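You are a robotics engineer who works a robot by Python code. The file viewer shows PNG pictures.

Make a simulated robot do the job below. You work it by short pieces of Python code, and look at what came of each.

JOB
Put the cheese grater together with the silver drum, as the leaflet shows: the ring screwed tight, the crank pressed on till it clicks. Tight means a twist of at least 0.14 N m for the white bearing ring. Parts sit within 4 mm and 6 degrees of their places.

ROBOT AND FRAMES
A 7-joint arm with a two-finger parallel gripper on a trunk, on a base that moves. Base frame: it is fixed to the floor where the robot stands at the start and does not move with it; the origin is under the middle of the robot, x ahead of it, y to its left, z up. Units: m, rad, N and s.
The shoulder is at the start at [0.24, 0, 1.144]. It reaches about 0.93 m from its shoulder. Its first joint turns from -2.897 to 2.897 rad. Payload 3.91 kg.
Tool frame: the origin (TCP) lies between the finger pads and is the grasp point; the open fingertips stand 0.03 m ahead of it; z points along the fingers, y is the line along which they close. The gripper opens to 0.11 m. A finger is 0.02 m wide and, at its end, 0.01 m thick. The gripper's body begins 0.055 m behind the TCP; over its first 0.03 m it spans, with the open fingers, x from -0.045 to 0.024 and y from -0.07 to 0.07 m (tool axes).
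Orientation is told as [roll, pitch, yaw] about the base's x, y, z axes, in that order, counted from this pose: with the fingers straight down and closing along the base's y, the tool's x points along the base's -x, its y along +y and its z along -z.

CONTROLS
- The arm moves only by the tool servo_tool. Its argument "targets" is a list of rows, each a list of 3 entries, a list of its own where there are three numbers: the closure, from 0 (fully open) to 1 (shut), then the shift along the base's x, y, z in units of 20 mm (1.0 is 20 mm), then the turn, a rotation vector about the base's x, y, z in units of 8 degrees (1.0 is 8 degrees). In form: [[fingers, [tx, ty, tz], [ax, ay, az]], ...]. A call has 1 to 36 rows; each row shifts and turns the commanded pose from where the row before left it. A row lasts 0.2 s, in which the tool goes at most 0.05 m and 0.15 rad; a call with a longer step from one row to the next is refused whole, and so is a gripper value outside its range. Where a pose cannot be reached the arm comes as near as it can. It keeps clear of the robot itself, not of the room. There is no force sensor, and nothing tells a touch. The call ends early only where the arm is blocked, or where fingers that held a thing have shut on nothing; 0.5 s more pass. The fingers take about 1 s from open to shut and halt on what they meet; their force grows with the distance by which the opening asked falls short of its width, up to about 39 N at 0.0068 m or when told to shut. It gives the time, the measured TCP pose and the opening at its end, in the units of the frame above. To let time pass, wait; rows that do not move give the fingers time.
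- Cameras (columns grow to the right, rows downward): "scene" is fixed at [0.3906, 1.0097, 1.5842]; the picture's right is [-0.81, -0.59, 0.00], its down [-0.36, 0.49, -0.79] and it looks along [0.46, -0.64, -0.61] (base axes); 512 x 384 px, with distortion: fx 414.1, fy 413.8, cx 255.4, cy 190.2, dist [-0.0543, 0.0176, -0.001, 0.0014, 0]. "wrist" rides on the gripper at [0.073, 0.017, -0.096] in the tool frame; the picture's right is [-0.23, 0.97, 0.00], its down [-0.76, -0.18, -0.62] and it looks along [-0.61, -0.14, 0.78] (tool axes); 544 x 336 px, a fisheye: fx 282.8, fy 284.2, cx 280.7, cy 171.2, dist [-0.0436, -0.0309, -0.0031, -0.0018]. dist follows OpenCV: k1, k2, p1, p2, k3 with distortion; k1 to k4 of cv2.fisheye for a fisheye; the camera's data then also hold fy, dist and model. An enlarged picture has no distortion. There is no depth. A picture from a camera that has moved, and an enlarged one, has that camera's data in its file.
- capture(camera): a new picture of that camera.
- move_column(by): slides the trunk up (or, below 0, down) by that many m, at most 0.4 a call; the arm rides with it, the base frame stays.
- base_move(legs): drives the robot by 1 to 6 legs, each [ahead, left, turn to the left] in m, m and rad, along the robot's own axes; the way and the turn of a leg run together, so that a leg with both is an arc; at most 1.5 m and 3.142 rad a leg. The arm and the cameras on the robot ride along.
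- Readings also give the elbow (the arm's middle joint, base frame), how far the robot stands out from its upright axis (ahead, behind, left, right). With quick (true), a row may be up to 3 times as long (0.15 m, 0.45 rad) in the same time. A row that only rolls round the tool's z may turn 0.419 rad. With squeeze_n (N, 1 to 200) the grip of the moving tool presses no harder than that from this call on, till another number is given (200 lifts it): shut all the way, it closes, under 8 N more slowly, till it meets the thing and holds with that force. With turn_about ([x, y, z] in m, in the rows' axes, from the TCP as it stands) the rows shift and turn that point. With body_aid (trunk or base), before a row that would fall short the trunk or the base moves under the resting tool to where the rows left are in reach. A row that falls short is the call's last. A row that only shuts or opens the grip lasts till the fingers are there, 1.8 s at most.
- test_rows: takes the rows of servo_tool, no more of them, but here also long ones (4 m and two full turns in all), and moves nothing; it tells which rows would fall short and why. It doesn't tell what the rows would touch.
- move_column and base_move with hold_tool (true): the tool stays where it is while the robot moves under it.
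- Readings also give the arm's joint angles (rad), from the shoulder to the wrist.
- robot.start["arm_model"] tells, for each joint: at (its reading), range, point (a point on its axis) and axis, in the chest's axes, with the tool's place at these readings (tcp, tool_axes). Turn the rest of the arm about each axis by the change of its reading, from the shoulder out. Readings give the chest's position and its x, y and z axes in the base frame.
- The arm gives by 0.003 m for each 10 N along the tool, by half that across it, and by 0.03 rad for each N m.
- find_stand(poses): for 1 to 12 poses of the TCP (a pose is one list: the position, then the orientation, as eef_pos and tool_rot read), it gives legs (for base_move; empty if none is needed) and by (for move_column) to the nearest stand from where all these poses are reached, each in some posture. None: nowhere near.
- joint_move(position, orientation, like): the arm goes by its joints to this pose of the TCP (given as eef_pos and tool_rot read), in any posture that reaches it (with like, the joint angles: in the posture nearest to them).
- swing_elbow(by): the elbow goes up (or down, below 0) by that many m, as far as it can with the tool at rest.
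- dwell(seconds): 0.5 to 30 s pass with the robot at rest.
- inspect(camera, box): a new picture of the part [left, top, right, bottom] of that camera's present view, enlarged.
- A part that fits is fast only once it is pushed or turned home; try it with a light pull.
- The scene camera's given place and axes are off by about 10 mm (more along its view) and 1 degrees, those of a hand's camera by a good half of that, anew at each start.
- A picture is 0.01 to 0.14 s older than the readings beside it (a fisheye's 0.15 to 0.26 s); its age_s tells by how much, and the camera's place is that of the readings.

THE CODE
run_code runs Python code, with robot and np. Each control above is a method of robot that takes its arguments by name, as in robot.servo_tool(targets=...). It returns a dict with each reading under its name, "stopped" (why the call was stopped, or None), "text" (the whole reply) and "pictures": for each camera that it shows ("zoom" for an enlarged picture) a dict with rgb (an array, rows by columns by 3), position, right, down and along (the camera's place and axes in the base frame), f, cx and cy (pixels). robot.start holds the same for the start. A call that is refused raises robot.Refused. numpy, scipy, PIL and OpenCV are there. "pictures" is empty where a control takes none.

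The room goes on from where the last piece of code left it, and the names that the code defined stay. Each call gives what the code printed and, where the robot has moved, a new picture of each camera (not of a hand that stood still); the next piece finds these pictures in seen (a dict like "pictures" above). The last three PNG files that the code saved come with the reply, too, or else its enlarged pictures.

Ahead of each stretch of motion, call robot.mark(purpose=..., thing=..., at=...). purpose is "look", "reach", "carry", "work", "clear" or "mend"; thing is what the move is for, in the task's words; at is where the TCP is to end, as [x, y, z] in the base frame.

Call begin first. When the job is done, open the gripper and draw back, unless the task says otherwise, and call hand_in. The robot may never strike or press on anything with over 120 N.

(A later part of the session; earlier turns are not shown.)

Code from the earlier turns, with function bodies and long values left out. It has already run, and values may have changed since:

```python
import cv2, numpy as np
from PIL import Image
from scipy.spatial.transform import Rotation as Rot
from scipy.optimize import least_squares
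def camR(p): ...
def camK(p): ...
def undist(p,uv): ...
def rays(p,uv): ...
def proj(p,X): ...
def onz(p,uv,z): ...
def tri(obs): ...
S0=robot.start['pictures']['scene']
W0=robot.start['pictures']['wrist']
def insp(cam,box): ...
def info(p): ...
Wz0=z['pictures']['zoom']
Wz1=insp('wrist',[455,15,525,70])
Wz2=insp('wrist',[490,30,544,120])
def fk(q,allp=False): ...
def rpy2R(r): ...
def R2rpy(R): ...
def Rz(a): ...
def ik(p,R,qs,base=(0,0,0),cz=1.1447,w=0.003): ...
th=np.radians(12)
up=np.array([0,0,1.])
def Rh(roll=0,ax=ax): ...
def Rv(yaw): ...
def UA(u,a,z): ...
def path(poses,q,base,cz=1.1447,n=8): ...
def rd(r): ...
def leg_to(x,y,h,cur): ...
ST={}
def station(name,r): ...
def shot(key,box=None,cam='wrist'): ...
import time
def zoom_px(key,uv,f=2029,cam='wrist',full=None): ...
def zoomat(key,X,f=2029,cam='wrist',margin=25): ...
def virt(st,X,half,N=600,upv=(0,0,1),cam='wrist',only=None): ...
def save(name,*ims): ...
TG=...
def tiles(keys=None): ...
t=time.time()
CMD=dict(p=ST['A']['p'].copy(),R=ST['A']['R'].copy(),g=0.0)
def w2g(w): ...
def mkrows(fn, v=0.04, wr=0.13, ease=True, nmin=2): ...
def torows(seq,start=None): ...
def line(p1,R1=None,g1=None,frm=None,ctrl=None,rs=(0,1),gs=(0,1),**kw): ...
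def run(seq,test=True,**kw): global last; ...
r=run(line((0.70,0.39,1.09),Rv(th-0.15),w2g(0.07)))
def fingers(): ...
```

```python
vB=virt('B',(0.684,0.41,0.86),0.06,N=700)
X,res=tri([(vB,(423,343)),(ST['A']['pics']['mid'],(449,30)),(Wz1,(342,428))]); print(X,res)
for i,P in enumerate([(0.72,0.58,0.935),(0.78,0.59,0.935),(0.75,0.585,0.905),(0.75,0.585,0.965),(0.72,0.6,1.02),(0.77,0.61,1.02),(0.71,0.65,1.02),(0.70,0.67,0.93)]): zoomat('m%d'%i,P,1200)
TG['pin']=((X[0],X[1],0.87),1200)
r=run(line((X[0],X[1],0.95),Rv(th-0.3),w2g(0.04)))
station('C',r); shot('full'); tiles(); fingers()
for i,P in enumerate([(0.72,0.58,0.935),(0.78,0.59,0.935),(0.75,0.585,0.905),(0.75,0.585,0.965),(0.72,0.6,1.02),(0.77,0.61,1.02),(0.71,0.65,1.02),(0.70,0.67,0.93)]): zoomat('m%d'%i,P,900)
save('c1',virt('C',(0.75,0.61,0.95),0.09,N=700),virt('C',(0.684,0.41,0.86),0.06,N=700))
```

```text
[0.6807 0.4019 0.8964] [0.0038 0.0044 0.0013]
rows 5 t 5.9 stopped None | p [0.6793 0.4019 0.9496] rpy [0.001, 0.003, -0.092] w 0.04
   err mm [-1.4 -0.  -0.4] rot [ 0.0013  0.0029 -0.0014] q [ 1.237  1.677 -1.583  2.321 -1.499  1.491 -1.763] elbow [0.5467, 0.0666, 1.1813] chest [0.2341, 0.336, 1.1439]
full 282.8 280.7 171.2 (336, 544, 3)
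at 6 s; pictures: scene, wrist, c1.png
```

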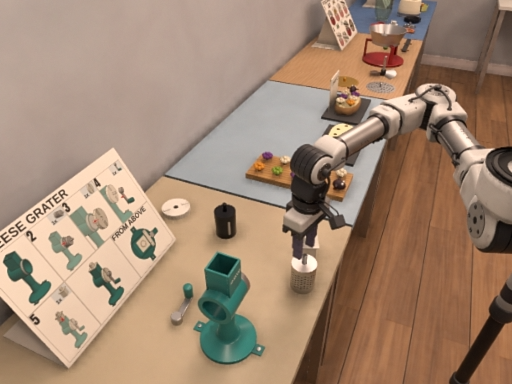

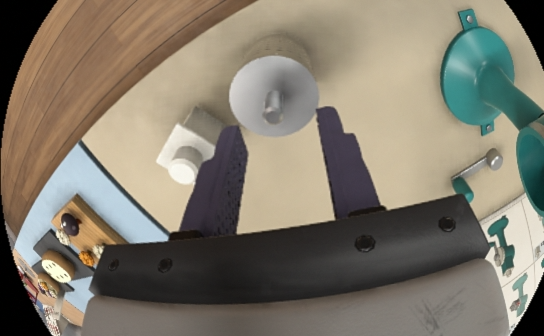

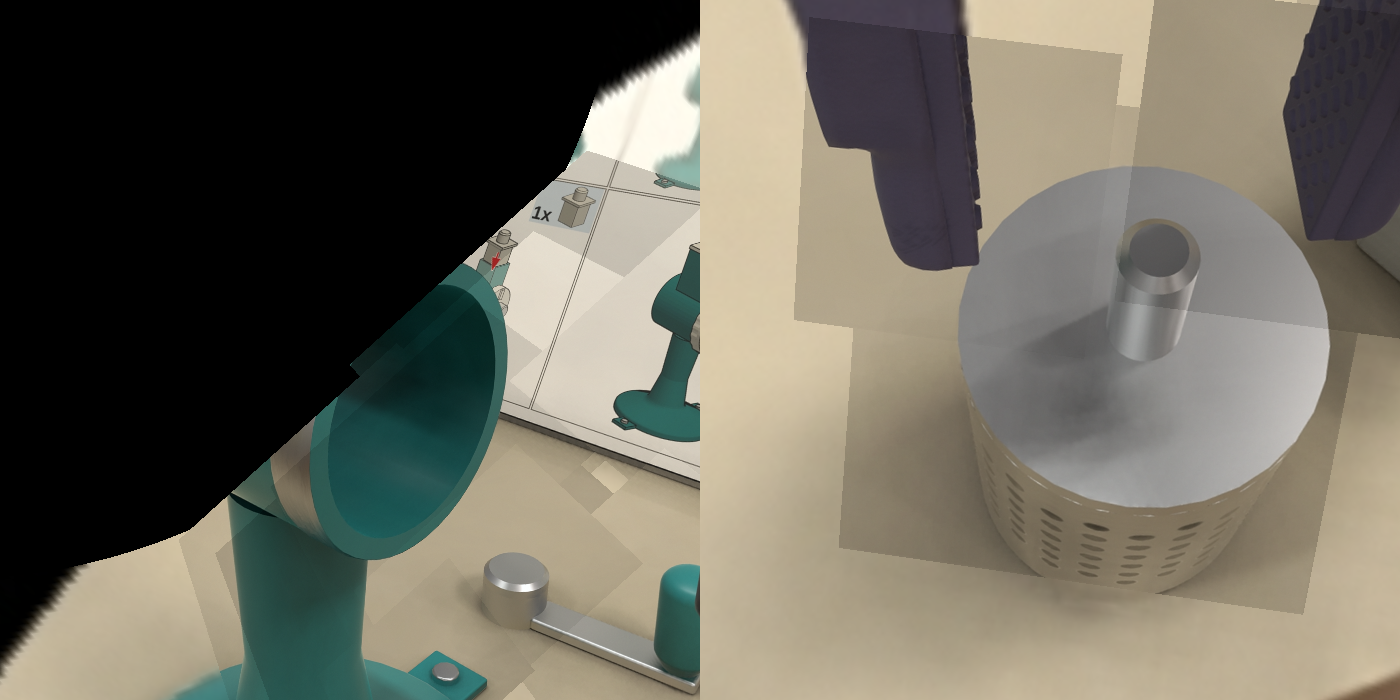

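```python
# start station and scene station
ST['0']=dict(rd(robot.start),pics={})
for k,p in dict(full=W0,z0=Wz0,z1=Wz1,z2=Wz2).items(): ST['0']['pics'][k]=dict(p,st='0',cam='wrist')
shot('sfull',cam='scene')
for k,(X,f) in TG.items():
    zoomat('s'+k,X,2400 if f>=1200 else 1800,cam='scene')
zoomat('sback',(0.73,0.675,0.935),2400,cam='scene')
def ortho(st,X,half,N=240,e1=(0,-1,0),e2=(-1,0,0),cam='wrist',only=None,single=False):
    pics=[p for k,p in ST[st]['pics'].items() if p['cam']==cam and (only is None or k in only)]
    X=np.array(X,float); e1=np.array(e1,float); e2=np.array(e2,float); s=2*half/N
    uu,vv=np.meshgrid(np.arange(N)-(N-1)/2,np.arange(N)-(N-1)/2)
    P=X+s*(uu.reshape(-1,1)*e1+vv.reshape(-1,1)*e2)
    out=np.zeros((N,N,3),np.float32); have=np.zeros((N,N),bool)
    for p in sorted(pics,key=lambda p:p['f']):
        m=proj(p,P).reshape(N,N,2).astype(np.float32); H,W=p['rgb'].shape[:2]
        ok=(m[...,0]>=1)&(m[...,0]<=W-2)&(m[...,1]>=1)&(m[...,1]<=H-2)&(((P-p['position'])@p['along']).reshape(N,N)>0.01)
        if ok.any():
            im=cv2.remap(p['rgb'],m[...,0],m[...,1],cv2.INTER_CUBIC).astype(np.float32)
            b=ok&have&(out.sum(2)>20)
            if b.sum()>30: im=im*(out[b].mean(0)/np.maximum(im[b].mean(0),1))
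            out[ok]=im[ok]; have|=ok
    return dict(rgb=np.clip(out,0,255).astype(np.uint8),X=X,e1=e1,e2=e2,s=s,N=N,st=st,cam=cam,pic=pics[0])
def opt(o,uv): 
    uv=np.array(uv,float).reshape(-1,2)-(o['N']-1)/2
    return o['X']+o['s']*(uv[:,:1]*o['e1']+uv[:,1:]*o['e2'])
FE=dict(screwN=((0.668,0.612,0.79),0.02),screwF=((0.811,0.642,0.79),0.02),hub=((0.863,0.66,0.803),0.02),pin=((0.682,0.404,0.888),0.02),pusher=((0.725,0.308,0.853),0.02))
VW=[('0','wrist'),('A','wrist'),('B','wrist'),('C','wrist'),('C','scene')]
OO={(k,v):ortho(v[0],X,h,N=200,cam=v[1]) for k,(X,h) in FE.items() for v in VW}
save('sheet',np.vstack([np.hstack([OO[k,v]['rgb'] for v in VW]) for k in FE]))
```

```text
sfull 414.1 255.4 190.2 (384, 512, 3)
at 6 s; pictures: sheet.png
```

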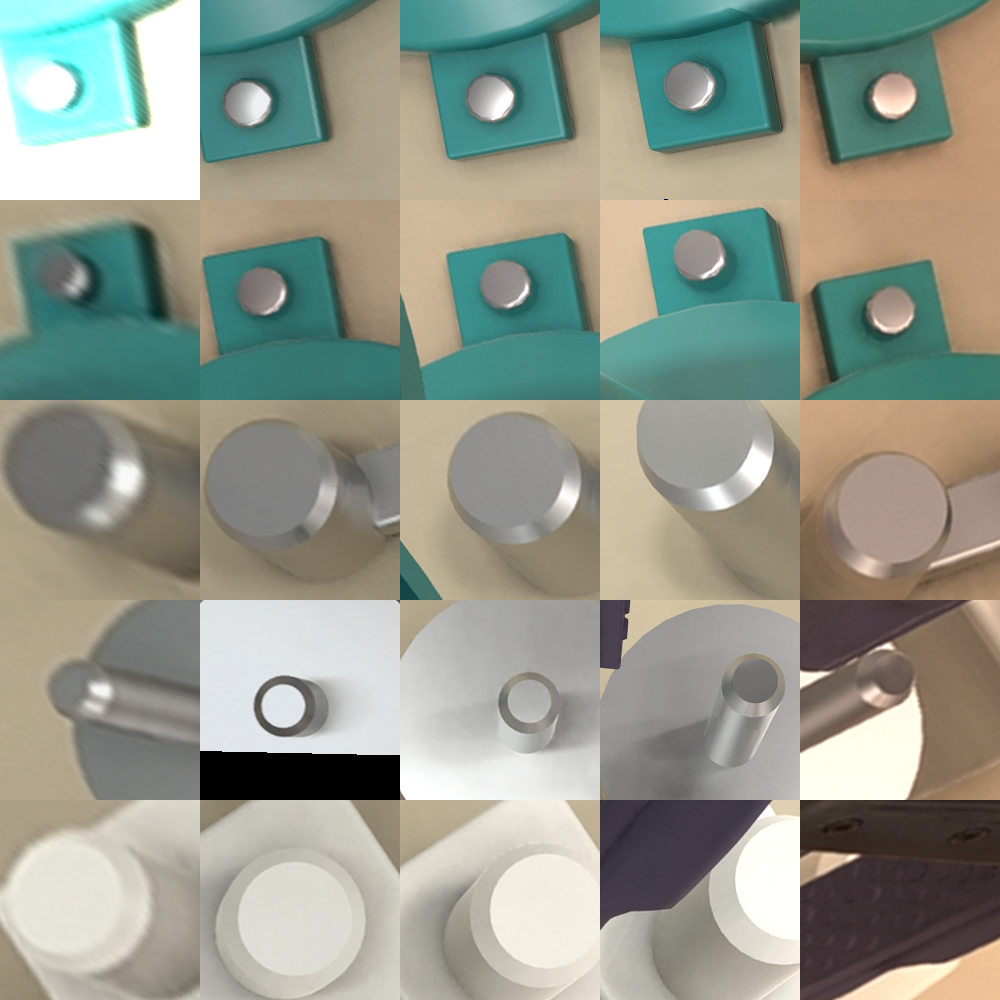

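```python
save('f',np.vstack([np.hstack([ST[s]['pics'][k]['rgb'] for k in ['fL','fR']]) for s in 'BC']))
for s in '0ABC':
    p=ST[s]['pics']['full']; print(s,ST[s]['R'].T@(p['position']-ST[s]['p']),(ST[s]['R'].T@camR(p)).T.ravel())
rr=robot.capture(camera='wrist'); print(rr['text'])
```

```text
0 [ 0.072   0.0153 -0.0943] [-0.2282  0.9736  0.0011 -0.761  -0.1776 -0.624  -0.6073 -0.1432  0.7814]
A [ 0.0719  0.0175 -0.0955] [-0.2291  0.9734  0.0007 -0.7613 -0.1788 -0.6233 -0.6066 -0.1433  0.782 ]
B [ 0.0728  0.0174 -0.0931] [-0.2283  0.9736 -0.0019 -0.7617 -0.1798 -0.6224 -0.6063 -0.1407  0.7827]
C [ 0.0716  0.0149 -0.0947] [-0.225   0.9744  0.0001 -0.7614 -0.1758 -0.624  -0.6079 -0.1404  0.7815]
taken
at 6 s; pictures: f.png
```

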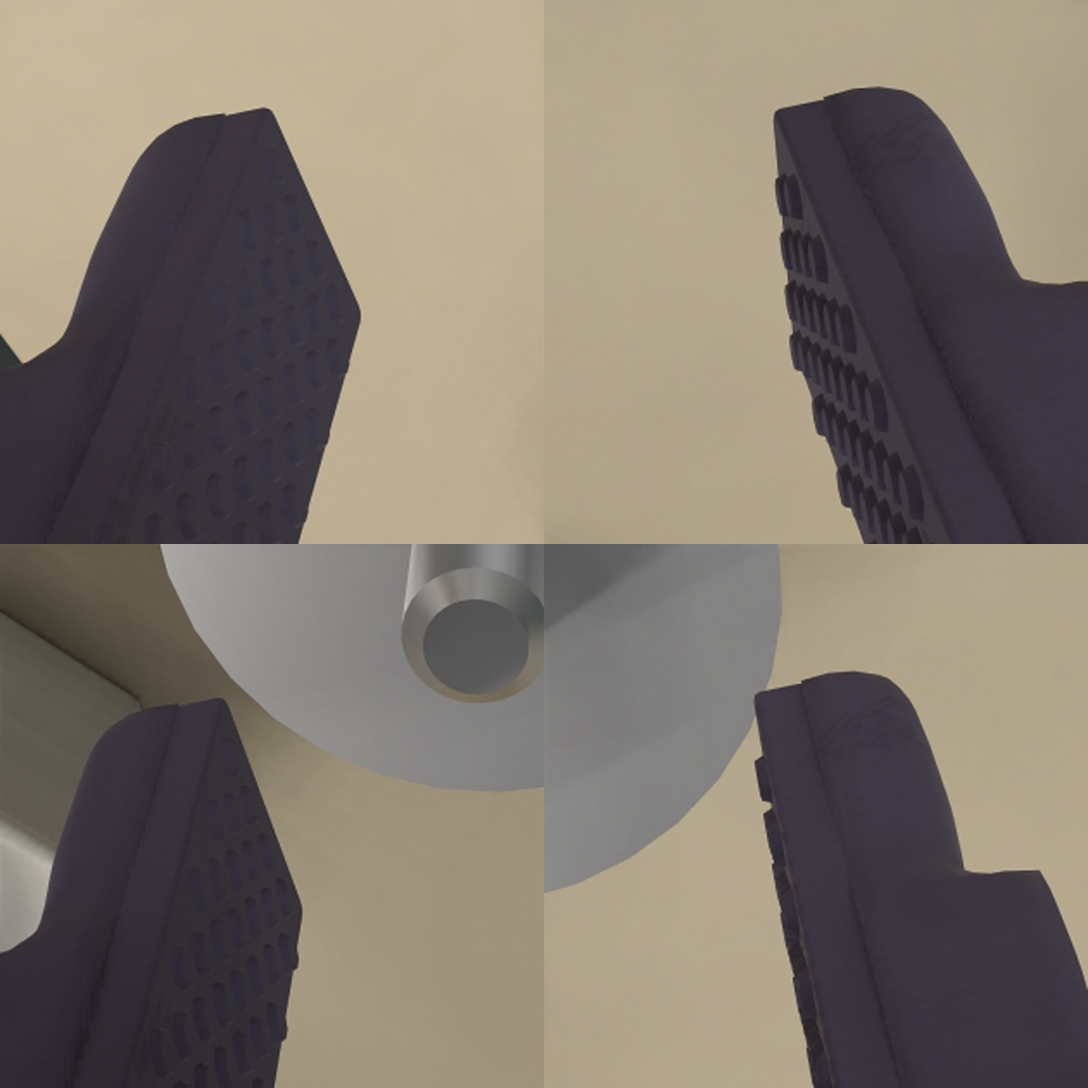

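```python
picks=dict(screwN=[(50,87),(47,101),(90,96),(88,83),(94,95)],screwF=[(58,73),(61,90),(105,84),(98,52),(91,110)],hub=[(58,64),(64,77),(107,70),(97,28),(93,109)],pin=[(70,88),(83,106),(130,101),(155,81),(91,74)],pusher=[(65,95),(95,118),(148,111),(194,80),None])
OBS=[]  # (name, station or 'S', unit ray in camera frame, sigma rad)
def cray(pic,X):
    d=camR(pic).T@(np.array(X)-pic['position']); return d/np.linalg.norm(d),np.linalg.norm(d)
def addobs(name,o,uv,sig=0.0003):
    d,D=cray(o['pic'],opt(o,uv)[0]); OBS.append((name,'S' if o['cam']=='scene' else o['st'],d,sig/D))
for k,l in picks.items():
    for v,uv in zip(VW,l):
        if uv is not None: addobs(k,OO[k,v],uv,0.0008 if v[0]=='0' else 0.0003)
FOBS=[]
for s,k,sx,uv in [('A','fL',1,(316,154)),('A','fL',-1,(425,356)),('A','fR',1,(167,199)),('A','fR',-1,(166,452)),('B','fL',1,(271,105)),('B','fL',-1,(362,316)),('B','fR',1,(229,110)),('C','fL',1,(224,152)),('C','fL',-1,(304,365)),('C','fR',1,(210,148))]:
    FOBS.append((ST[s]['w'],-1 if k=='fL' else 1,sx,undist(ST[s]['pics'][k],uv)[0]))
HEt0=np.array([0.073,0.017,-0.096]); HER0=Rot.from_matrix([ST[s]['R'].T@camR(ST[s]['pics']['full']) for s in '0ABC']).mean().as_matrix()
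def rv2R(v): return Rot.from_rotvec(v).as_matrix()
def R2rv(R): return Rot.from_matrix(R).as_rotvec()
PT={k:np.array(v[0]) for k,v in FE.items()}
def solveBA(verbose=True):
    global HEt,HER,CAM,TOOL,FP
    sts=sorted({o[1] for o in OBS}-{'S'}); names=sorted({o[0] for o in OBS})
    def unpack(x):
        het=HEt0+x[0:3]; her=rv2R(x[3:6])@HER0
        cam={'S':(S0['position']+x[6:9],rv2R(x[9:12])@camR(S0))}; tool={}
        for i,s in enumerate(sts):
            d=x[18+6*i:24+6*i]; p=ST[s]['p']+d[:3]; R=rv2R(d[3:])@ST[s]['R']; tool[s]=(p,R); cam[s]=(p+R@het,R@her)
        n=18+6*len(sts); pts={k:PT[k]+x[n+3*i:n+3*i+3] for i,k in enumerate(names)}
        return het,her,cam,tool,pts
    def f(x,parts=False):
        het,her,cam,tool,pts=unpack(x)
        r=[x[0:3]/0.005,x[3:6]/0.01,x[6:9]/0.015,x[9:12]/0.02,[x[12]/0.003,x[13]/0.001,x[14]/0.001],x[15:18]/0.002]
        for i,s in enumerate(sts):
            d=x[18+6*i:24+6*i]; pic=ST[s]['pics']['full']; p,R=tool[s]
            r+=[d[:3]/0.0008,d[3:]/0.0015,(p+R@HEt0-pic['position'])/0.0008,R2rv(R@rv2R(x[15:18])@HER0@camR(pic).T)/0.0015]
        ro=[]
        for k,s,d,sg in OBS:
            v=cam[s][1].T@(pts[k]-cam[s][0]); ro.append((v/np.linalg.norm(v)-d)/sg)
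        rf=[]
        for w,sy,sx,d in FOBS:
            v=her.T@(np.array([sx*(0.009+x[12]),sy*(w/2+x[13]),0.03+x[14]])-het); rf.append((v/np.linalg.norm(v)-d)/0.0015)
        r.append([(pts['screwN'][2]-pts['screwF'][2])/0.0002])
        if parts: return ro,rf
        return np.concatenate(r+ro+rf)
    s=least_squares(f,np.zeros(18+6*len(sts)+3*len(names)),x_scale=0.001,loss='soft_l1',f_scale=2)
    HEt,HER,CAM,TOOL,pts=unpack(s.x); FP=s.x[12:15]
    sd=np.sqrt(np.diag(np.linalg.inv(s.jac.T@s.jac))); ro,rf=f(s.x,True)
    print('cost',s.cost,'n',len(s.fun)); print('HE t',HEt,sd[:3],'rot',s.x[3:6],sd[3:6]); print('scene',s.x[6:12],'finger',FP)
    if verbose:
        for i,k in enumerate(sts): print(k,s.x[18+6*i:24+6*i])
        n=18+6*len(sts)
        for i,k in enumerate(names): print(k,pts[k],sd[n+3*i:n+3*i+3],{o[1]:round(float(np.linalg.norm(e)),1) for o,e in zip(OBS,ro) if o[0]==k})
        print('fingers',[round(float(np.linalg.norm(e)),1) for e in rf])
    PT.update(pts)
solveBA()
```

```text
cost 40.42676664830395 n 169
HE t [ 0.0753  0.0182 -0.1004] [0.0006 0.0004 0.0012] rot [ 0.0059  0.0021 -0.0021] [0.0024 0.0028 0.0018]
scene [-0.0024  0.0036  0.0094 -0.0062 -0.0097 -0.0237] finger [0.0008 0.0008 0.0002]
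0 [ 0.0008 -0.0004 -0.0002  0.0014 -0.0007 -0.0006]
A [ 0.0004 -0.0041 -0.0005 -0.0039  0.0003 -0.0013]
B [ 0.      0.0009 -0.0013  0.0016  0.0002 -0.0002]
C [ 0.0004 -0.     -0.0009 -0.0002 -0.0001  0.003 ]
hub [0.8572 0.6494 0.8201] [0.0015 0.0012 0.0022] {'0': 0.3, 'A': 0.5, 'B': 0.4, 'C': 0.6, 'S': 0.1}
pin [0.677  0.3979 0.904 ] [0.0008 0.0006 0.0017] {'0': 0.2, 'A': 0.8, 'B': 0.5, 'C': 0.5, 'S': 0.1}
pusher [0.7162 0.3025 0.8734] [0.0008 0.0008 0.0015] {'0': 0.2, 'A': 0.6, 'B': 0.5, 'C': 0.2}
screwF [0.8048 0.6329 0.8068] [0.0014 0.0012 0.0022] {'0': 0.4, 'A': 0.2, 'B': 0.4, 'C': 0.3, 'S': 0.2}
screwN [0.6639 0.6064 0.8068] [0.001  0.001  0.0022] {'0': 1.3, 'A': 0.4, 'B': 0.5, 'C': 0.6, 'S': 0.2}
fingers [0.2, 0.1, 0.4, 0.4, 0.3, 0.4, 0.1, 0.2, 0.8, 0.2]
at 6 s; pictures: none, as the robot has not moved
```

```python
sift=cv2.SIFT_create(contrastThreshold=0.03)
def leafplane():
    return None
def cpic(p):
    # calibrated copy of a picture
    s='S' if p['cam']=='scene' else p['st']
    if s in CAM: o,R=CAM[s]
    else:
        tp,tR=toolpose(s); o=tp+tR@HEt; R=tR@HER
    ref=S0 if s=='S' else ST[s]['pics']['full']
    R=R@camR(ref).T@camR(p)
    return dict(p,position=o,right=R[:,0],down=R[:,1],along=R[:,2])
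def toolpose(s):
    if s in TOOL: return TOOL[s]
    pic=ST[s]['pics']['full']; R=Rot.from_matrix([ST[s]['R'],camR(pic)@HER0.T]).mean().as_matrix()
    return (ST[s]['p']+pic['position']-R@HEt0)/2,R
vs=[virt(s,(1.07,0.66,0.9),0.26,N=500,cam=c) for s,c in VW[1:]]
save('l',np.vstack([np.hstack([v['rgb'] for v in vs[:2]]),np.hstack([v['rgb'] for v in vs[2:]])]))
HO={v:ortho(v[0],(0.74,0.625,1.015),0.045,N=450,cam=v[1]) for v in [VW[1],VW[2],VW[4]]}
save('h',*HO.values())
```

```text
at 6 s; pictures: l.png, h.png
```

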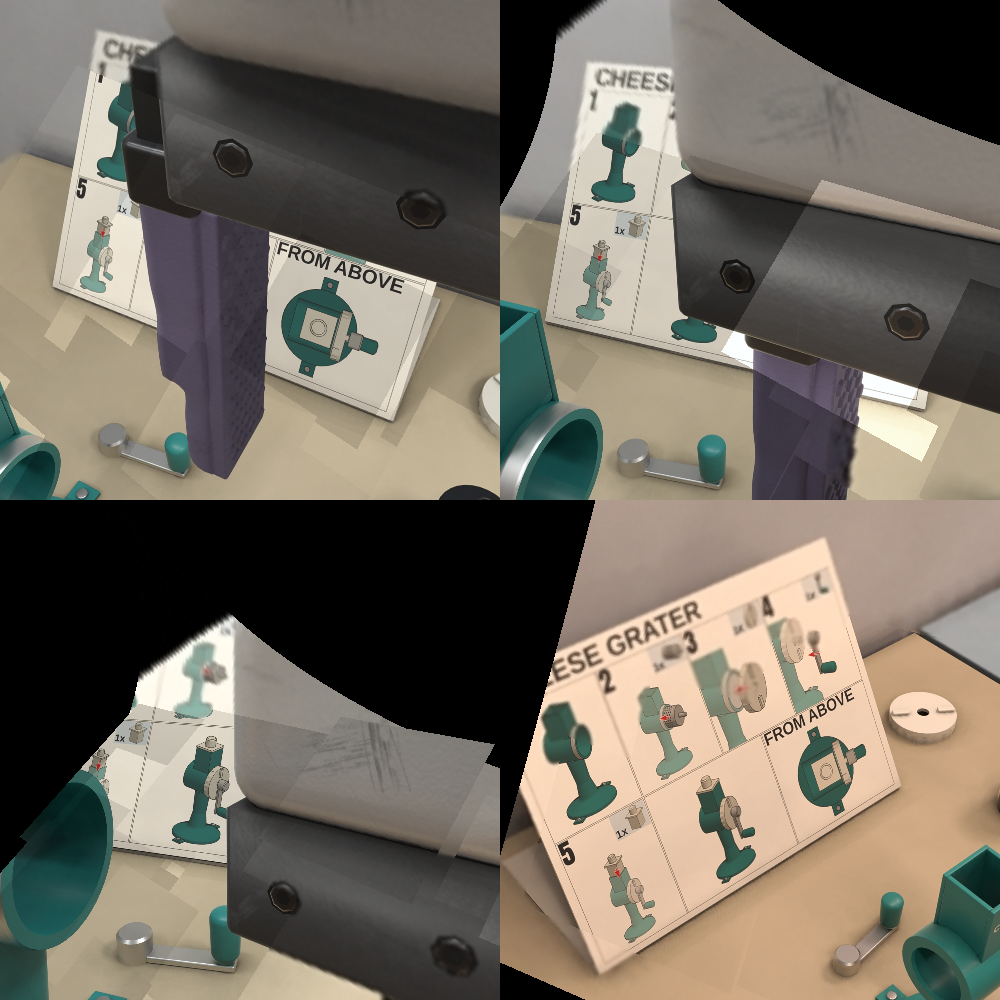

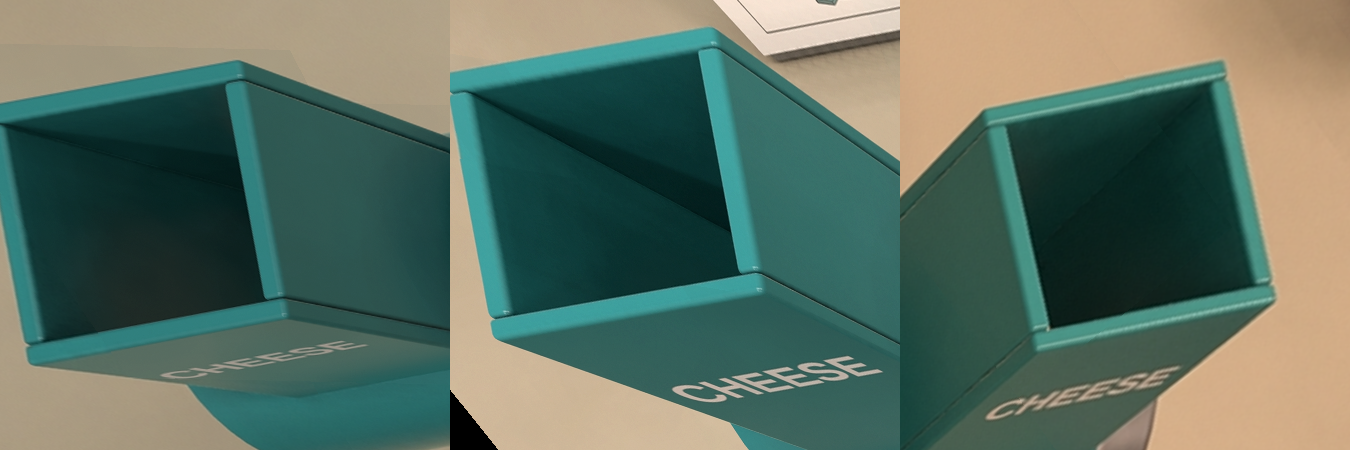

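```python
for v,l in zip(HO,[[(226,84),(6,124),(45,341),(266,300)],[(249,51),(18,92),(61,316),(291,274)],[(311,83),(107,125),(150,329),(355,285)]]):
    for n,uv in zip(['hFR','hFL','hNL','hNR'],l):
        addobs(n,HO[v],uv,0.0004); PT.setdefault(n,np.array([0.74,0.62,1.03]))
def ctri(obs):
    return tri([(cpic(p),uv) for p,uv in obs])
Lp=[ctri([(vs[1],(75,213)),(vs[3],(66,354)),(vs[0],(82,188))]),ctri([(vs[0],(319,327)),(vs[3],(327,271))]),ctri([(vs[0],(53,287)),(vs[3],(98,471)),(vs[1],(46,321))]),ctri([(vs[0],(392,416)),(vs[3],(400,285))])]
print(Lp)
e1=Lp[3][0]-Lp[2][0]; e1/=np.linalg.norm(e1); e2=Lp[2][0]-Lp[0][0]; e2-=e1*(e1@e2); e2/=np.linalg.norm(e2); print(e1,e2)
def cortho(st,X,half,N=240,e1=(0,-1,0),e2=(-1,0,0),cam='wrist',only=None):
    ST['_']=dict(pics={k:cpic(p) for k,p in ST[st]['pics'].items() if p['cam']==cam and (only is None or k in only)})
    o=ortho('_',X,half,N,e1,e2,cam); o['st']=st; del ST['_']; return o
def cvirt(st,X,half,N=600,upv=(0,0,1),cam='wrist',only=None):
    ST['_']=dict(pics={k:cpic(p) for k,p in ST[st]['pics'].items() if p['cam']==cam and (only is None or k in only)})
    o=virt('_',X,half,N,upv,cam); o['st']=st; del ST['_']; return o
LO={v:cortho(v[0],Lp[2][0]+e1*0.11-e2*0.07,0.08,400,e1,e2,v[1]) for v in VW}
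save('l',*[LO[v] for v in VW[1:]])
```

```text
[(array([1.0215, 0.8621, 0.9139]), array([0.0012, 0.0003, 0.0014])), (array([1.0513, 0.5542, 0.8614]), array([0.0007, 0.0007])), (array([0.959 , 0.8655, 0.8047]), array([0.003, 0.004, 0.001])), (array([1.0403, 0.4585, 0.8079]), array([0.002, 0.002]))]
[ 0.1958 -0.9806  0.0076] [-0.4751 -0.1017 -0.874 ]
at 6 s; pictures: l.png
```

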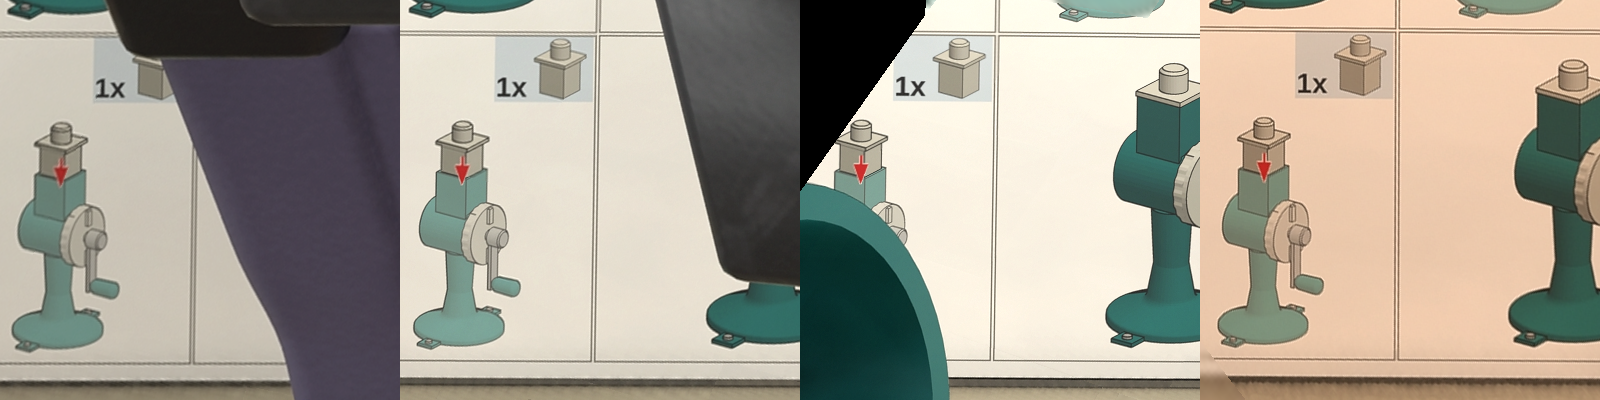

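```python
for n,l in dict(arrow=[(61,185),(62,184),(61,184),(64,181)],junc=[(193,363),(194,361),(191,360),(197,359)],x1=[(116,91),(117,90),(115,90),(118,86)]).items():
    for v,uv in zip(VW[1:],l): addobs(n,LO[v],uv,0.0004); PT.setdefault(n,opt(LO[v],uv)[0])
solveBA()
CO={v:cortho(v[0],(0.672,0.135,0.80),0.03,240,cam=v[1]) for v in VW}
PO={v:cortho(v[0],(0.775,0.015,0.83),0.04,240,cam=v[1]) for v in VW}
BO={v:cortho(v[0],(0.955,0.36,0.904),0.02,240,cam=v[1]) for v in VW}
save('l',np.vstack([np.hstack([D[v]['rgb'] for v in VW]) for D in (CO,PO,BO)]))
```

```text
cost 45.131378761006566 n 241
HE t [ 0.0753  0.0182 -0.1005] [0.0005 0.0004 0.0012] rot [ 0.006   0.0023 -0.002 ] [0.0023 0.0025 0.0017]
scene [-0.0028  0.0117  0.0034 -0.0165 -0.0116 -0.0251] finger [0.0008 0.0008 0.0002]
0 [ 0.0008 -0.0004 -0.0002  0.0014 -0.0007 -0.0006]
A [ 0.0005 -0.0045 -0.0006 -0.003   0.0003 -0.0013]
B [-0.      0.001  -0.0012  0.0013  0.0001  0.0001]
C [ 0.0004 -0.0001 -0.0009 -0.0002  0.0001  0.0025]
arrow [1.0056 0.819  0.8719] [0.002  0.0018 0.0023] {'A': 0.3, 'B': 0.1, 'C': 0.3, 'S': 0.1}
hFL [0.7513 0.6448 1.0334] [0.001  0.0012 0.0017] {'A': 0.4, 'B': 0.3, 'S': 0.2}
hFR [0.7593 0.6034 1.0332] [0.0009 0.001  0.0016] {'A': 0.4, 'B': 0.5, 'S': 0.2}
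hNL [0.7105 0.6374 1.0333] [0.0009 0.0012 0.0017] {'A': 0.1, 'B': 0.1, 'S': 0.0}
hNR [0.7186 0.5959 1.0332] [0.0008 0.001  0.0016] {'A': 0.6, 'B': 0.5, 'S': 0.3}
hub [0.8572 0.6494 0.8199] [0.0014 0.0011 0.0021] {'0': 0.3, 'A': 0.9, 'B': 0.8, 'C': 1.1, 'S': 1.0}
junc [0.9814 0.7594 0.8115] [0.0019 0.0016 0.0024] {'A': 0.6, 'B': 0.5, 'C': 1.2, 'S': 0.7}
pin [0.677  0.3979 0.904 ] [0.0007 0.0006 0.0017] {'0': 0.3, 'A': 0.6, 'B': 0.2, 'C': 0.7, 'S': 0.7}
pusher [0.7162 0.3023 0.8734] [0.0008 0.0007 0.0015] {'0': 0.3, 'A': 0.6, 'B': 0.3, 'C': 0.4}
screwF [0.8048 0.6329 0.8066] [0.0012 0.0011 0.0021] {'0': 0.4, 'A': 0.2, 'B': 0.3, 'C': 0.7, 'S': 0.6}
screwN [0.6639 0.6065 0.8066] [0.0009 0.0009 0.0021] {'0': 1.3, 'A': 0.4, 'B': 0.2, 'C': 0.7, 'S': 0.1}
x1 [1.0282 0.8018 0.9047] [0.0021 0.0018 0.0022] {'A': 0.4, 'B': 0.2, 'C': 0.4, 'S': 0.5}
fingers [0.2, 0.1, 0.4, 0.4, 0.3, 0.4, 0.1, 0.2, 0.8, 0.2]
at 6 s; pictures: l.png
```

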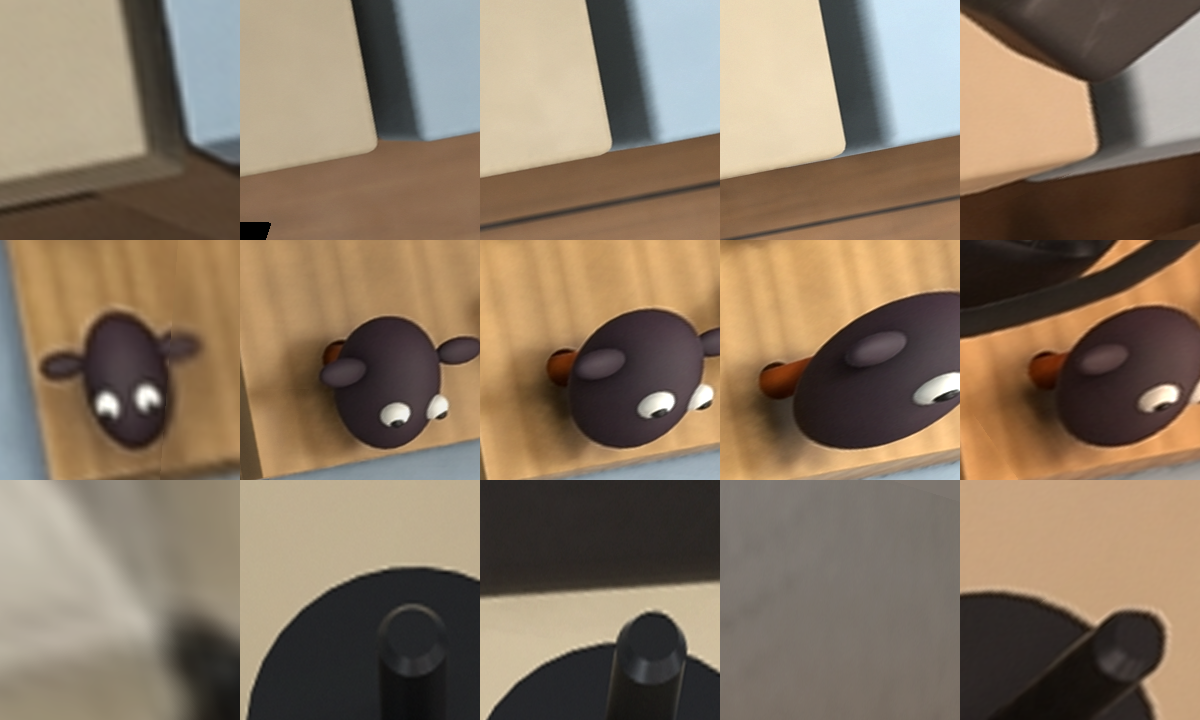

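```python
for n,D,l in [('corner',CO,[(151,152),(139,150),(133,152),(127,154),(140,154)]),('ear',PO,[(61,126),(103,133),(120,123),(156,108),(142,119)]),('bpin',BO,[None,(171,153),(175,156),None,(173,156)])]:
    for v,uv in zip(VW,l):
        if uv is not None: addobs(n,D[v],uv,0.001 if v[0]=='0' else 0.0005); PT.setdefault(n,opt(D[v],uv)[0])
solveBA()
d=PT['screwF']-PT['screwN']; th=np.arctan2(d[1],d[0]); print('th',np.degrees(th),(PT['screwF']+PT['screwN'])/2,np.mean([PT[k] for k in ['hFR','hFL','hNL','hNR']],0))
un=np.array([np.cos(th),np.sin(th),0]); ax=np.array([-np.sin(th),np.cos(th),0])
Hc=(PT['screwF']+PT['screwN'])/2; Hc[2]=0.95
MO={v:cortho(v[0],Hc-ax*0.04,0.045,450,un,-up,cam=v[1]) for v in VW[1:4]}
DO={v:cortho(v[0],(*PT['pin'][:2],0.876),0.045,450,cam=v[1]) for v in VW[1:4]}
save('l',np.vstack([np.hstack([o['rgb'] for o in D.values()]) for D in (MO,DO)]))
```

```text
cost 48.142805318848026 n 280
HE t [ 0.0754  0.0183 -0.1004] [0.0005 0.0004 0.0012] rot [ 0.0064  0.0013 -0.002 ] [0.0022 0.0024 0.0017]
scene [-0.004   0.0085  0.0053 -0.0124 -0.0121 -0.0233] finger [0.0008 0.0008 0.0002]
0 [ 0.0008 -0.0004 -0.0002  0.0014 -0.0007 -0.0005]
A [ 0.0003 -0.0047 -0.0007 -0.0025  0.0002 -0.0014]
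B [ 0.0001  0.001  -0.0011  0.0013  0.0003  0.0001]
C [ 0.0005 -0.     -0.0009 -0.0005 -0.      0.0025]
arrow [1.0063 0.8195 0.8718] [0.0018 0.0016 0.0022] {'A': 0.3, 'B': 0.0, 'C': 0.4, 'S': 0.3}
bpin [0.9501 0.351  0.9031] [0.0014 0.0009 0.0018] {'A': 0.7, 'B': 1.0, 'S': 0.8}
corner [0.6646 0.1287 0.7965] [0.001  0.001  0.0016] {'0': 0.5, 'A': 0.1, 'B': 0.6, 'C': 0.4, 'S': 0.8}
ear [0.7677 0.0307 0.8449] [0.001  0.0011 0.0016] {'0': 0.7, 'A': 0.4, 'B': 0.5, 'C': 0.3, 'S': 0.2}
hFL [0.7513 0.6444 1.0337] [0.0009 0.001  0.0016] {'A': 0.5, 'B': 0.4, 'S': 0.1}
hFR [0.7592 0.6031 1.0335] [0.0009 0.0009 0.0016] {'A': 0.2, 'B': 0.3, 'S': 0.2}
hNL [0.7105 0.637  1.0336] [0.0008 0.001  0.0016] {'A': 0.1, 'B': 0.1, 'S': 0.1}
hNR [0.7185 0.5956 1.0334] [0.0008 0.0009 0.0016] {'A': 0.4, 'B': 0.3, 'S': 0.3}
hub [0.8578 0.6497 0.8196] [0.0012 0.0011 0.002 ] {'0': 0.3, 'A': 0.8, 'B': 0.7, 'C': 1.2, 'S': 1.1}
junc [0.9823 0.76   0.8111] [0.0017 0.0015 0.0022] {'A': 0.7, 'B': 0.6, 'C': 1.1, 'S': 0.8}
pin [0.6773 0.3978 0.9035] [0.0007 0.0006 0.0016] {'0': 0.1, 'A': 0.6, 'B': 0.3, 'C': 0.7, 'S': 1.0}
pusher [0.7164 0.3023 0.8733] [0.0008 0.0007 0.0015] {'0': 0.3, 'A': 0.6, 'B': 0.3, 'C': 0.4}
screwF [0.8053 0.6332 0.8062] [0.0011 0.001  0.0019] {'0': 0.4, 'A': 0.2, 'B': 0.2, 'C': 0.8, 'S': 0.7}
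screwN [0.6642 0.6067 0.8062] [0.0009 0.0009 0.0019] {'0': 1.2, 'A': 0.3, 'B': 0.2, 'C': 0.6, 'S': 0.2}
x1 [1.0289 0.8023 0.9046] [0.0018 0.0016 0.0021] {'A': 0.4, 'B': 0.2, 'C': 0.5, 'S': 0.8}
fingers [0.2, 0.1, 0.5, 0.4, 0.3, 0.4, 0.1, 0.2, 0.8, 0.2]
th 10.641779300222801 [0.7347 0.6199 0.8062] [0.7349 0.62   1.0336]
at 6 s; pictures: l.png
```

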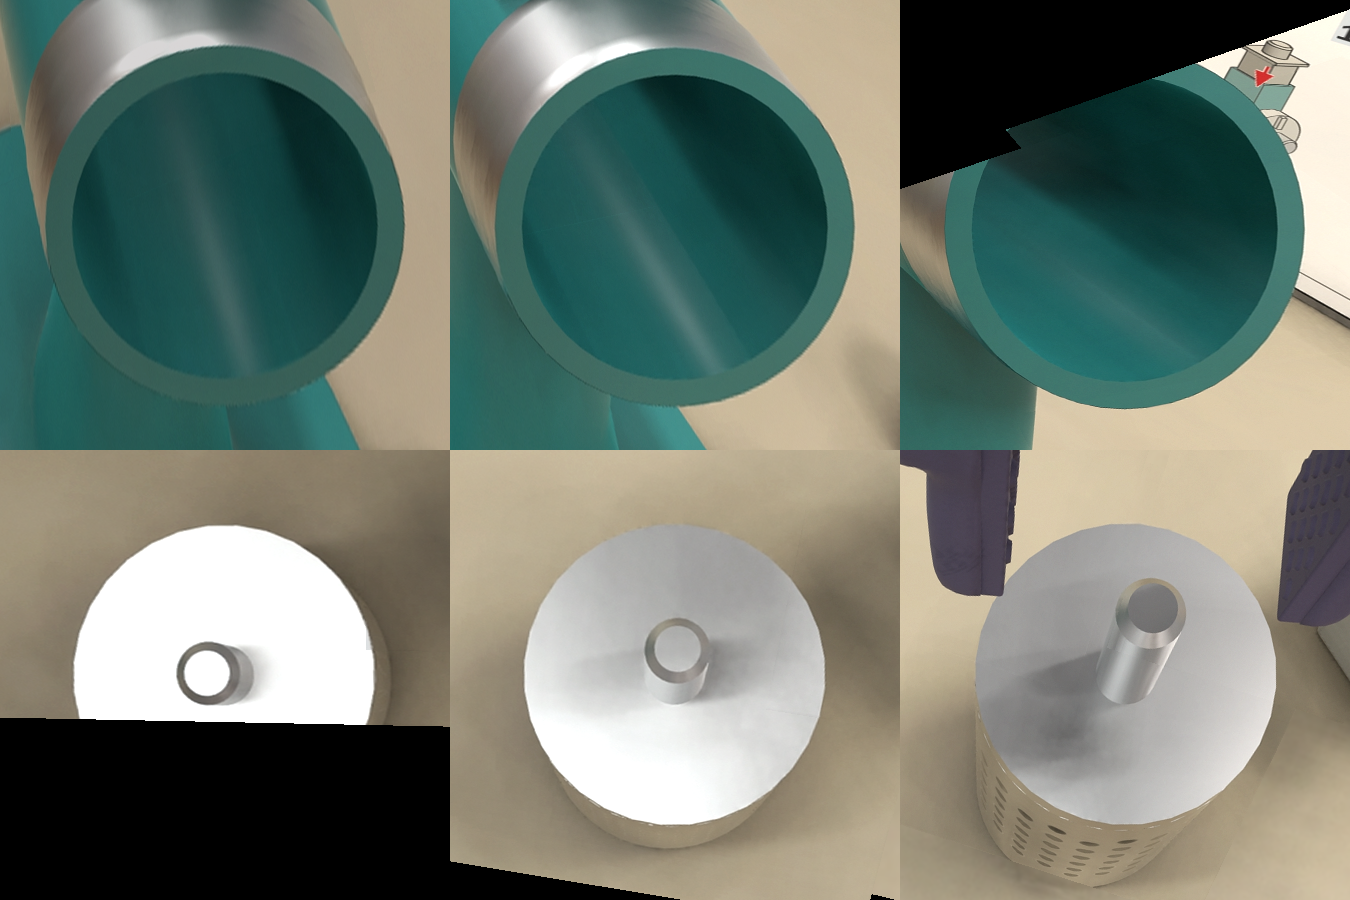

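```python
zoomat('dbot',(0.665,0.398,0.80),1800); zoomat('sdbot',(0.677,0.398,0.83),2400,cam='scene')
def circ(o,c,r,col=(255,0,0),im=None):
    im=o['rgb'] if im is None else im
    for a in np.linspace(0,2*np.pi,60,endpoint=False):
        u=c[0]+r/o['s']*np.cos(a); v=c[1]+r/o['s']*np.sin(a)
        if 0<=u<o['N']-1 and 0<=v<o['N']-1: im[int(round(v)),int(round(u))]=col
D1=[cortho(v[0],(*PT['pin'][:2],0.7985),0.045,450,cam=v[1]) for v in VW[2:5]]
for o in D1:
    circ(o,(224.5,224.5),0.025); circ(o,(224.5,224.5),0.03,(0,0,255))
D2=[cortho('C',Hc+ax*a,0.045,450,-un,-up,cam='scene') for a in (0.04,0.05)]
for o in D2:
    circ(o,(224.5,224.5),0.025); circ(o,(224.5,224.5),0.036,(0,0,255))
D2.append(cortho('A',Lp[1][0],0.06,450,e1,e2))
save('l',np.vstack([np.hstack([o['rgb'] for o in D]) for D in (D1,D2)]))
```

```text
at 6 s; pictures: l.png
```

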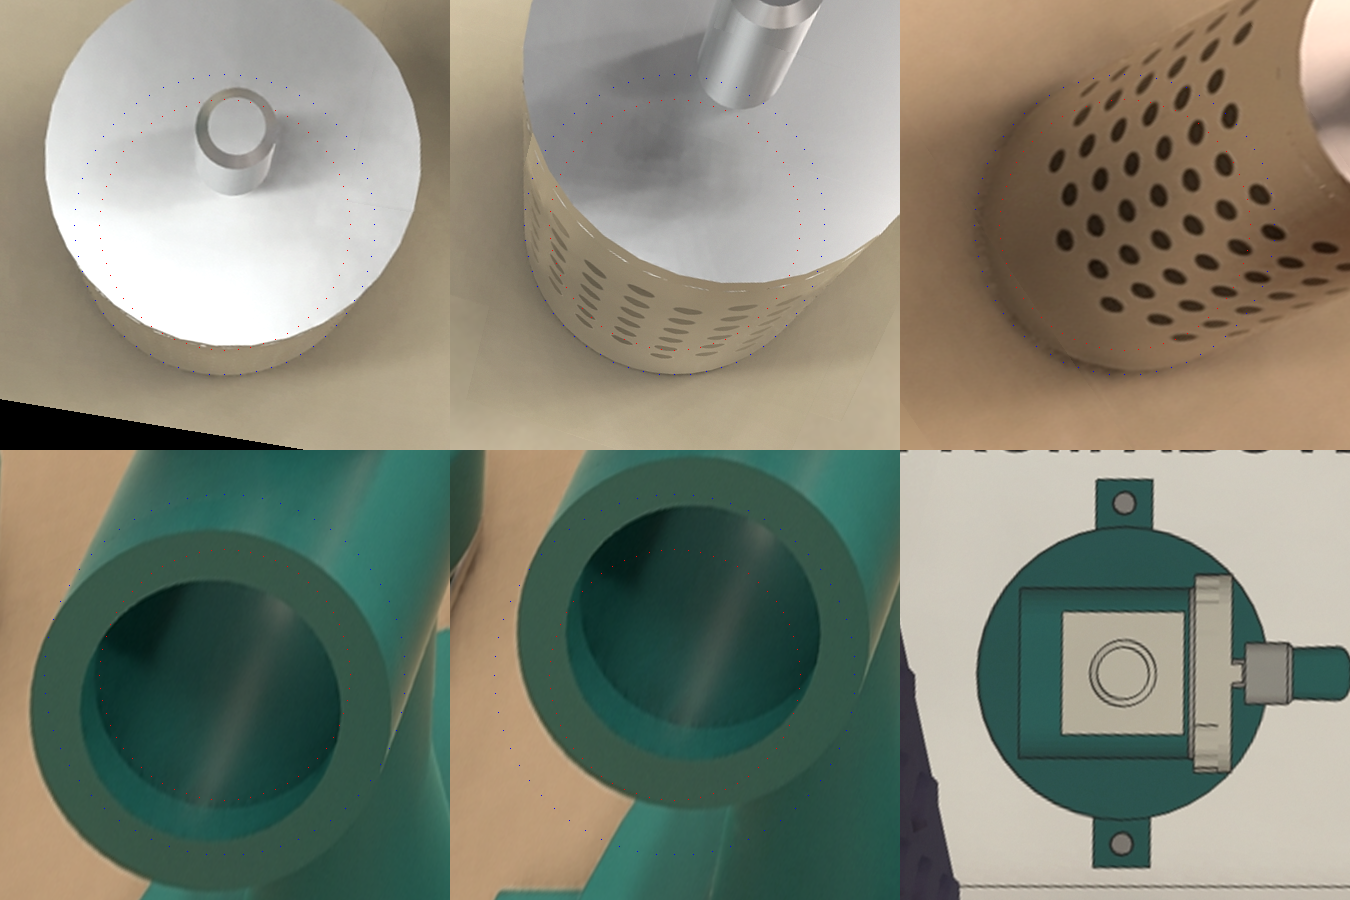

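```python
tgt=np.array([*PT['pin'][:2],0.9105])
robot.mark(purpose='reach',thing='silver drum',at=[float(x) for x in tgt])
p1=CMD['p']+tgt-TOOL['C'][0]
seq=line(p1,None,w2g(0.028),v=0.015)
seq.append((p1,CMD['R'],1.0))
r=run(seq)
station('D',r); shot('full')
TG.update(screwN=(PT['screwN'],2029),screwF=(PT['screwF'],2029),hub=(PT['hub'],1500),pusher=(PT['pusher'],1200),corner=(PT['corner'],1500),pin=((*PT['pin'][:2],0.876),900))
tiles(['screwN','screwF','hub','pusher','corner','pin']); zoomat('dbot',(0.665,0.398,0.80),1500)
save('l',cvirt('D',(*PT['pin'][:2],0.86),0.06,N=700))
```

```text
rows 5 t 7.9 stopped None | p [0.6788 0.3971 0.9117] rpy [0.0, 0.001, -0.089] w 0.011
   err mm [ 0.6 -0.8 -0.1] rot [0.0001 0.001  0.0016] q [ 1.244  1.637 -1.682  2.325 -1.597  1.445 -1.766] elbow [0.5443, 0.065, 1.1628] chest [0.2342, 0.336, 1.1439]
full 282.8 280.7 171.2 (336, 544, 3)
at 8 s; pictures: scene, wrist, l.png
```

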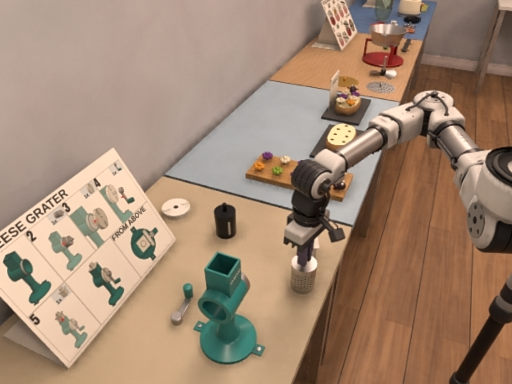

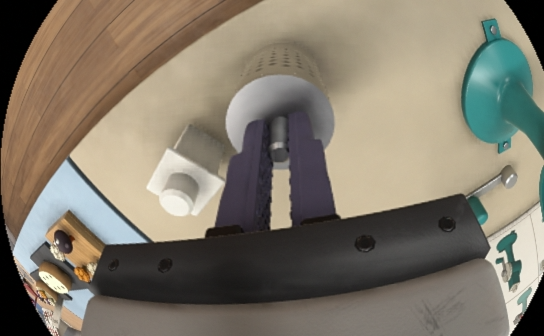

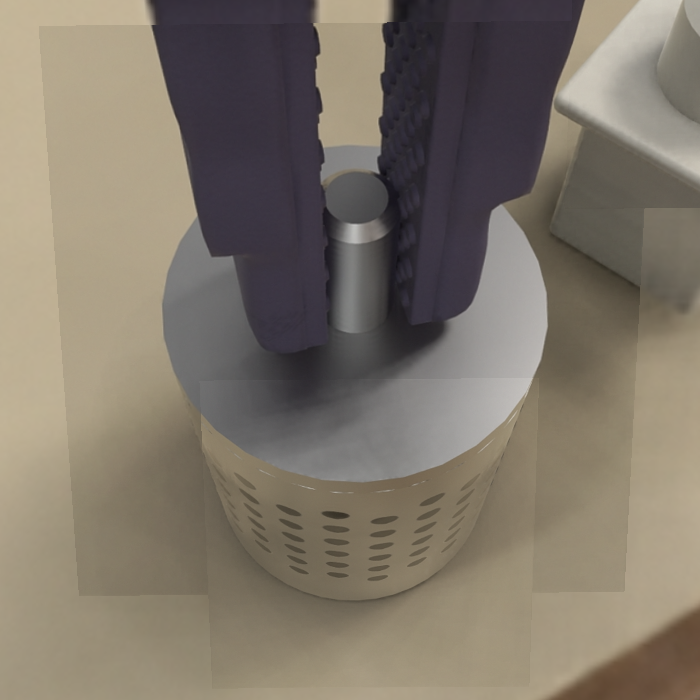

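```python
Hc[2]=0.9496
R90=rv2R(un*np.pi/2)
Rins=R90@CMD['R']; pre=Hc-ax*0.1725
robot.mark(purpose='carry',thing='silver drum',at=[float(x) for x in Hc-ax*0.074])
seq=line(pre,Rins,None,ctrl=[CMD['p']+up*0.11,pre+up*0.04-ax*0.02],rs=(0.08,0.95),v=0.03,wr=0.125)
r=run(seq)
station('E',r); shot('full'); shot('sfull',cam='scene')
```

```text
rows 15 t 9.2 stopped stopped in row 5: the held thing left the tool; the commanded pose is now the measured one | p [0.6977 0.4045 0.9749] rpy [0.356, 0.1, -0.073] w 0.0
   err mm [-68.9 -45.9  25.3] rot [-1.1812 -0.2205  0.0007] q [ 1.379  1.522 -1.48   2.227 -1.314  1.391 -2.007] elbow [0.5055, 0.0386, 1.1253] chest [0.2343, 0.336, 1.1439]
time_s: 9.2
eef_pos: [0.6977, 0.4045, 0.9749]
tool_rot: [0.356, 0.1, -0.073]
grip_width: 0.0
joint angles: [1.379, 1.522, -1.48, 2.227, -1.314, 1.391, -2.007]
elbow: [0.5055, 0.0386, 1.1253]
joints allow a turn about the tool's z of: [3.316, -1.047]
trunk travel left (down, up): [-0.659, 0.024]
robot x, y, heading: [0.0986, 0.307, 0.204]
stands out: [0.658, 0.34, 0.34, 0.416]
chest position: [0.2343, 0.336, 1.1439]
chest axes: [[0.9784, 0.2069, -0.0001], [-0.2069, 0.9784, 0.0001], [0.0001, 0.0, 1.0]]
stopped in row 5: the held thing left the tool; the commanded pose is now the measured one
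full 282.8 280.7 171.2 (336, 544, 3)
sfull 414.1 255.4 190.2 (384, 512, 3)
at 10 s; pictures: scene, wrist
```

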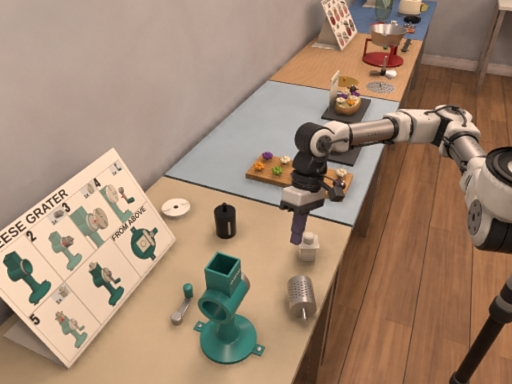

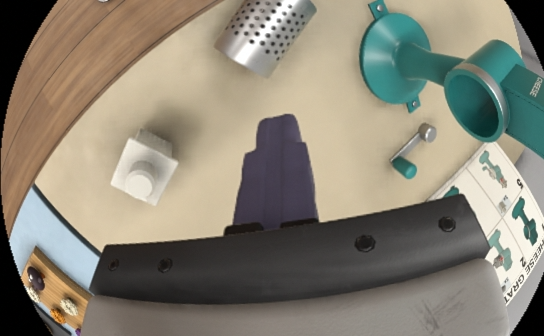

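```python
a=robot.capture(camera='scene')['pictures']['scene']; b=robot.capture(camera='wrist')['pictures']['wrist']
crop=lambda p:cv2.resize(p['rgb'][230:350,250:370],(360,360),interpolation=cv2.INTER_CUBIC)
save('l',crop(ST['E']['pics']['sfull']),crop(seen['scene']),crop(a))
save('l2',ST['E']['pics']['full'],b)
```

```text
at 10 s; pictures: l.png, l2.png
```

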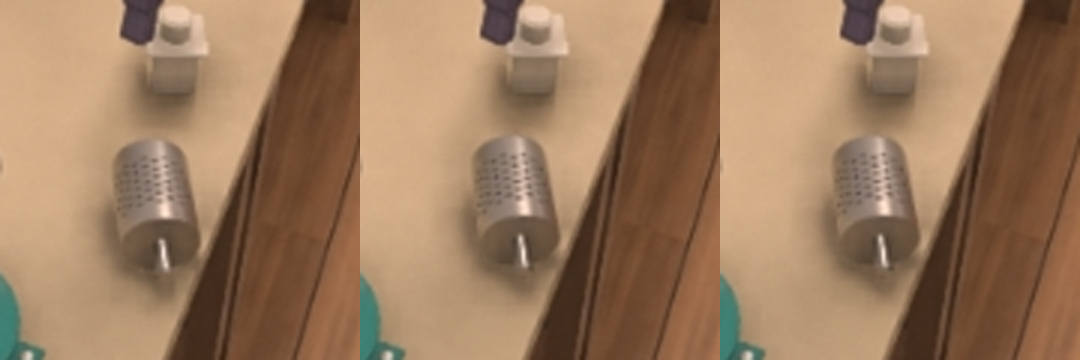

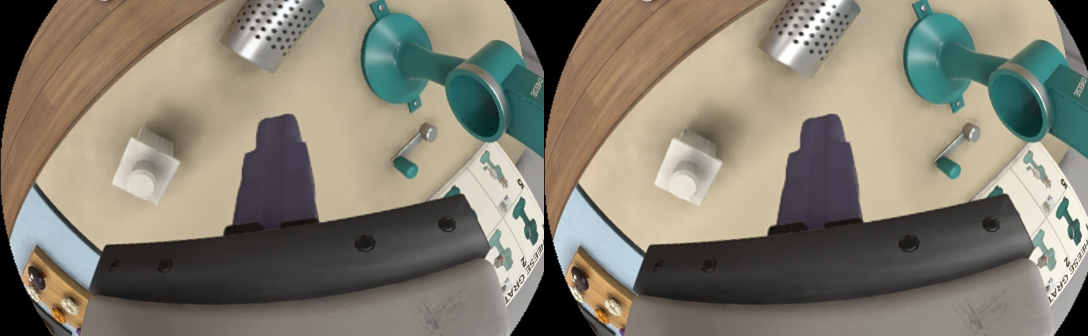

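```python
m=rd(last); CMD.update(p=m['p'].copy(),R=m['R'].copy(),g=1.0)
shot('full'); shot('sfull',cam='scene')
Dc=onz(cpic(ST['E']['pics']['sfull']),(301,296),0.828)[0]; print(Dc)
zoomat('d1',Dc,900); zoomat('sd',Dc,2400,cam='scene'); tiles(['screwN','screwF','hub','pusher','corner'])
for i,P in enumerate([Hc-ax*.04,Hc-ax*.04+un*.025,Hc-ax*.04-un*.025,Hc-ax*.04+up*.025,Hc-ax*.04-up*.025]): zoomat('m%d'%i,P,1000)
EO=[cortho('E',Dc,0.08,640,cam=c) for c in ('wrist','scene')]
save('l',*EO)
```

```text
full 282.8 280.7 171.2 (336, 544, 3)
sfull 414.1 255.4 190.2 (384, 512, 3)
[0.6522 0.4504 0.828 ]
at 10 s; pictures: l.png
```

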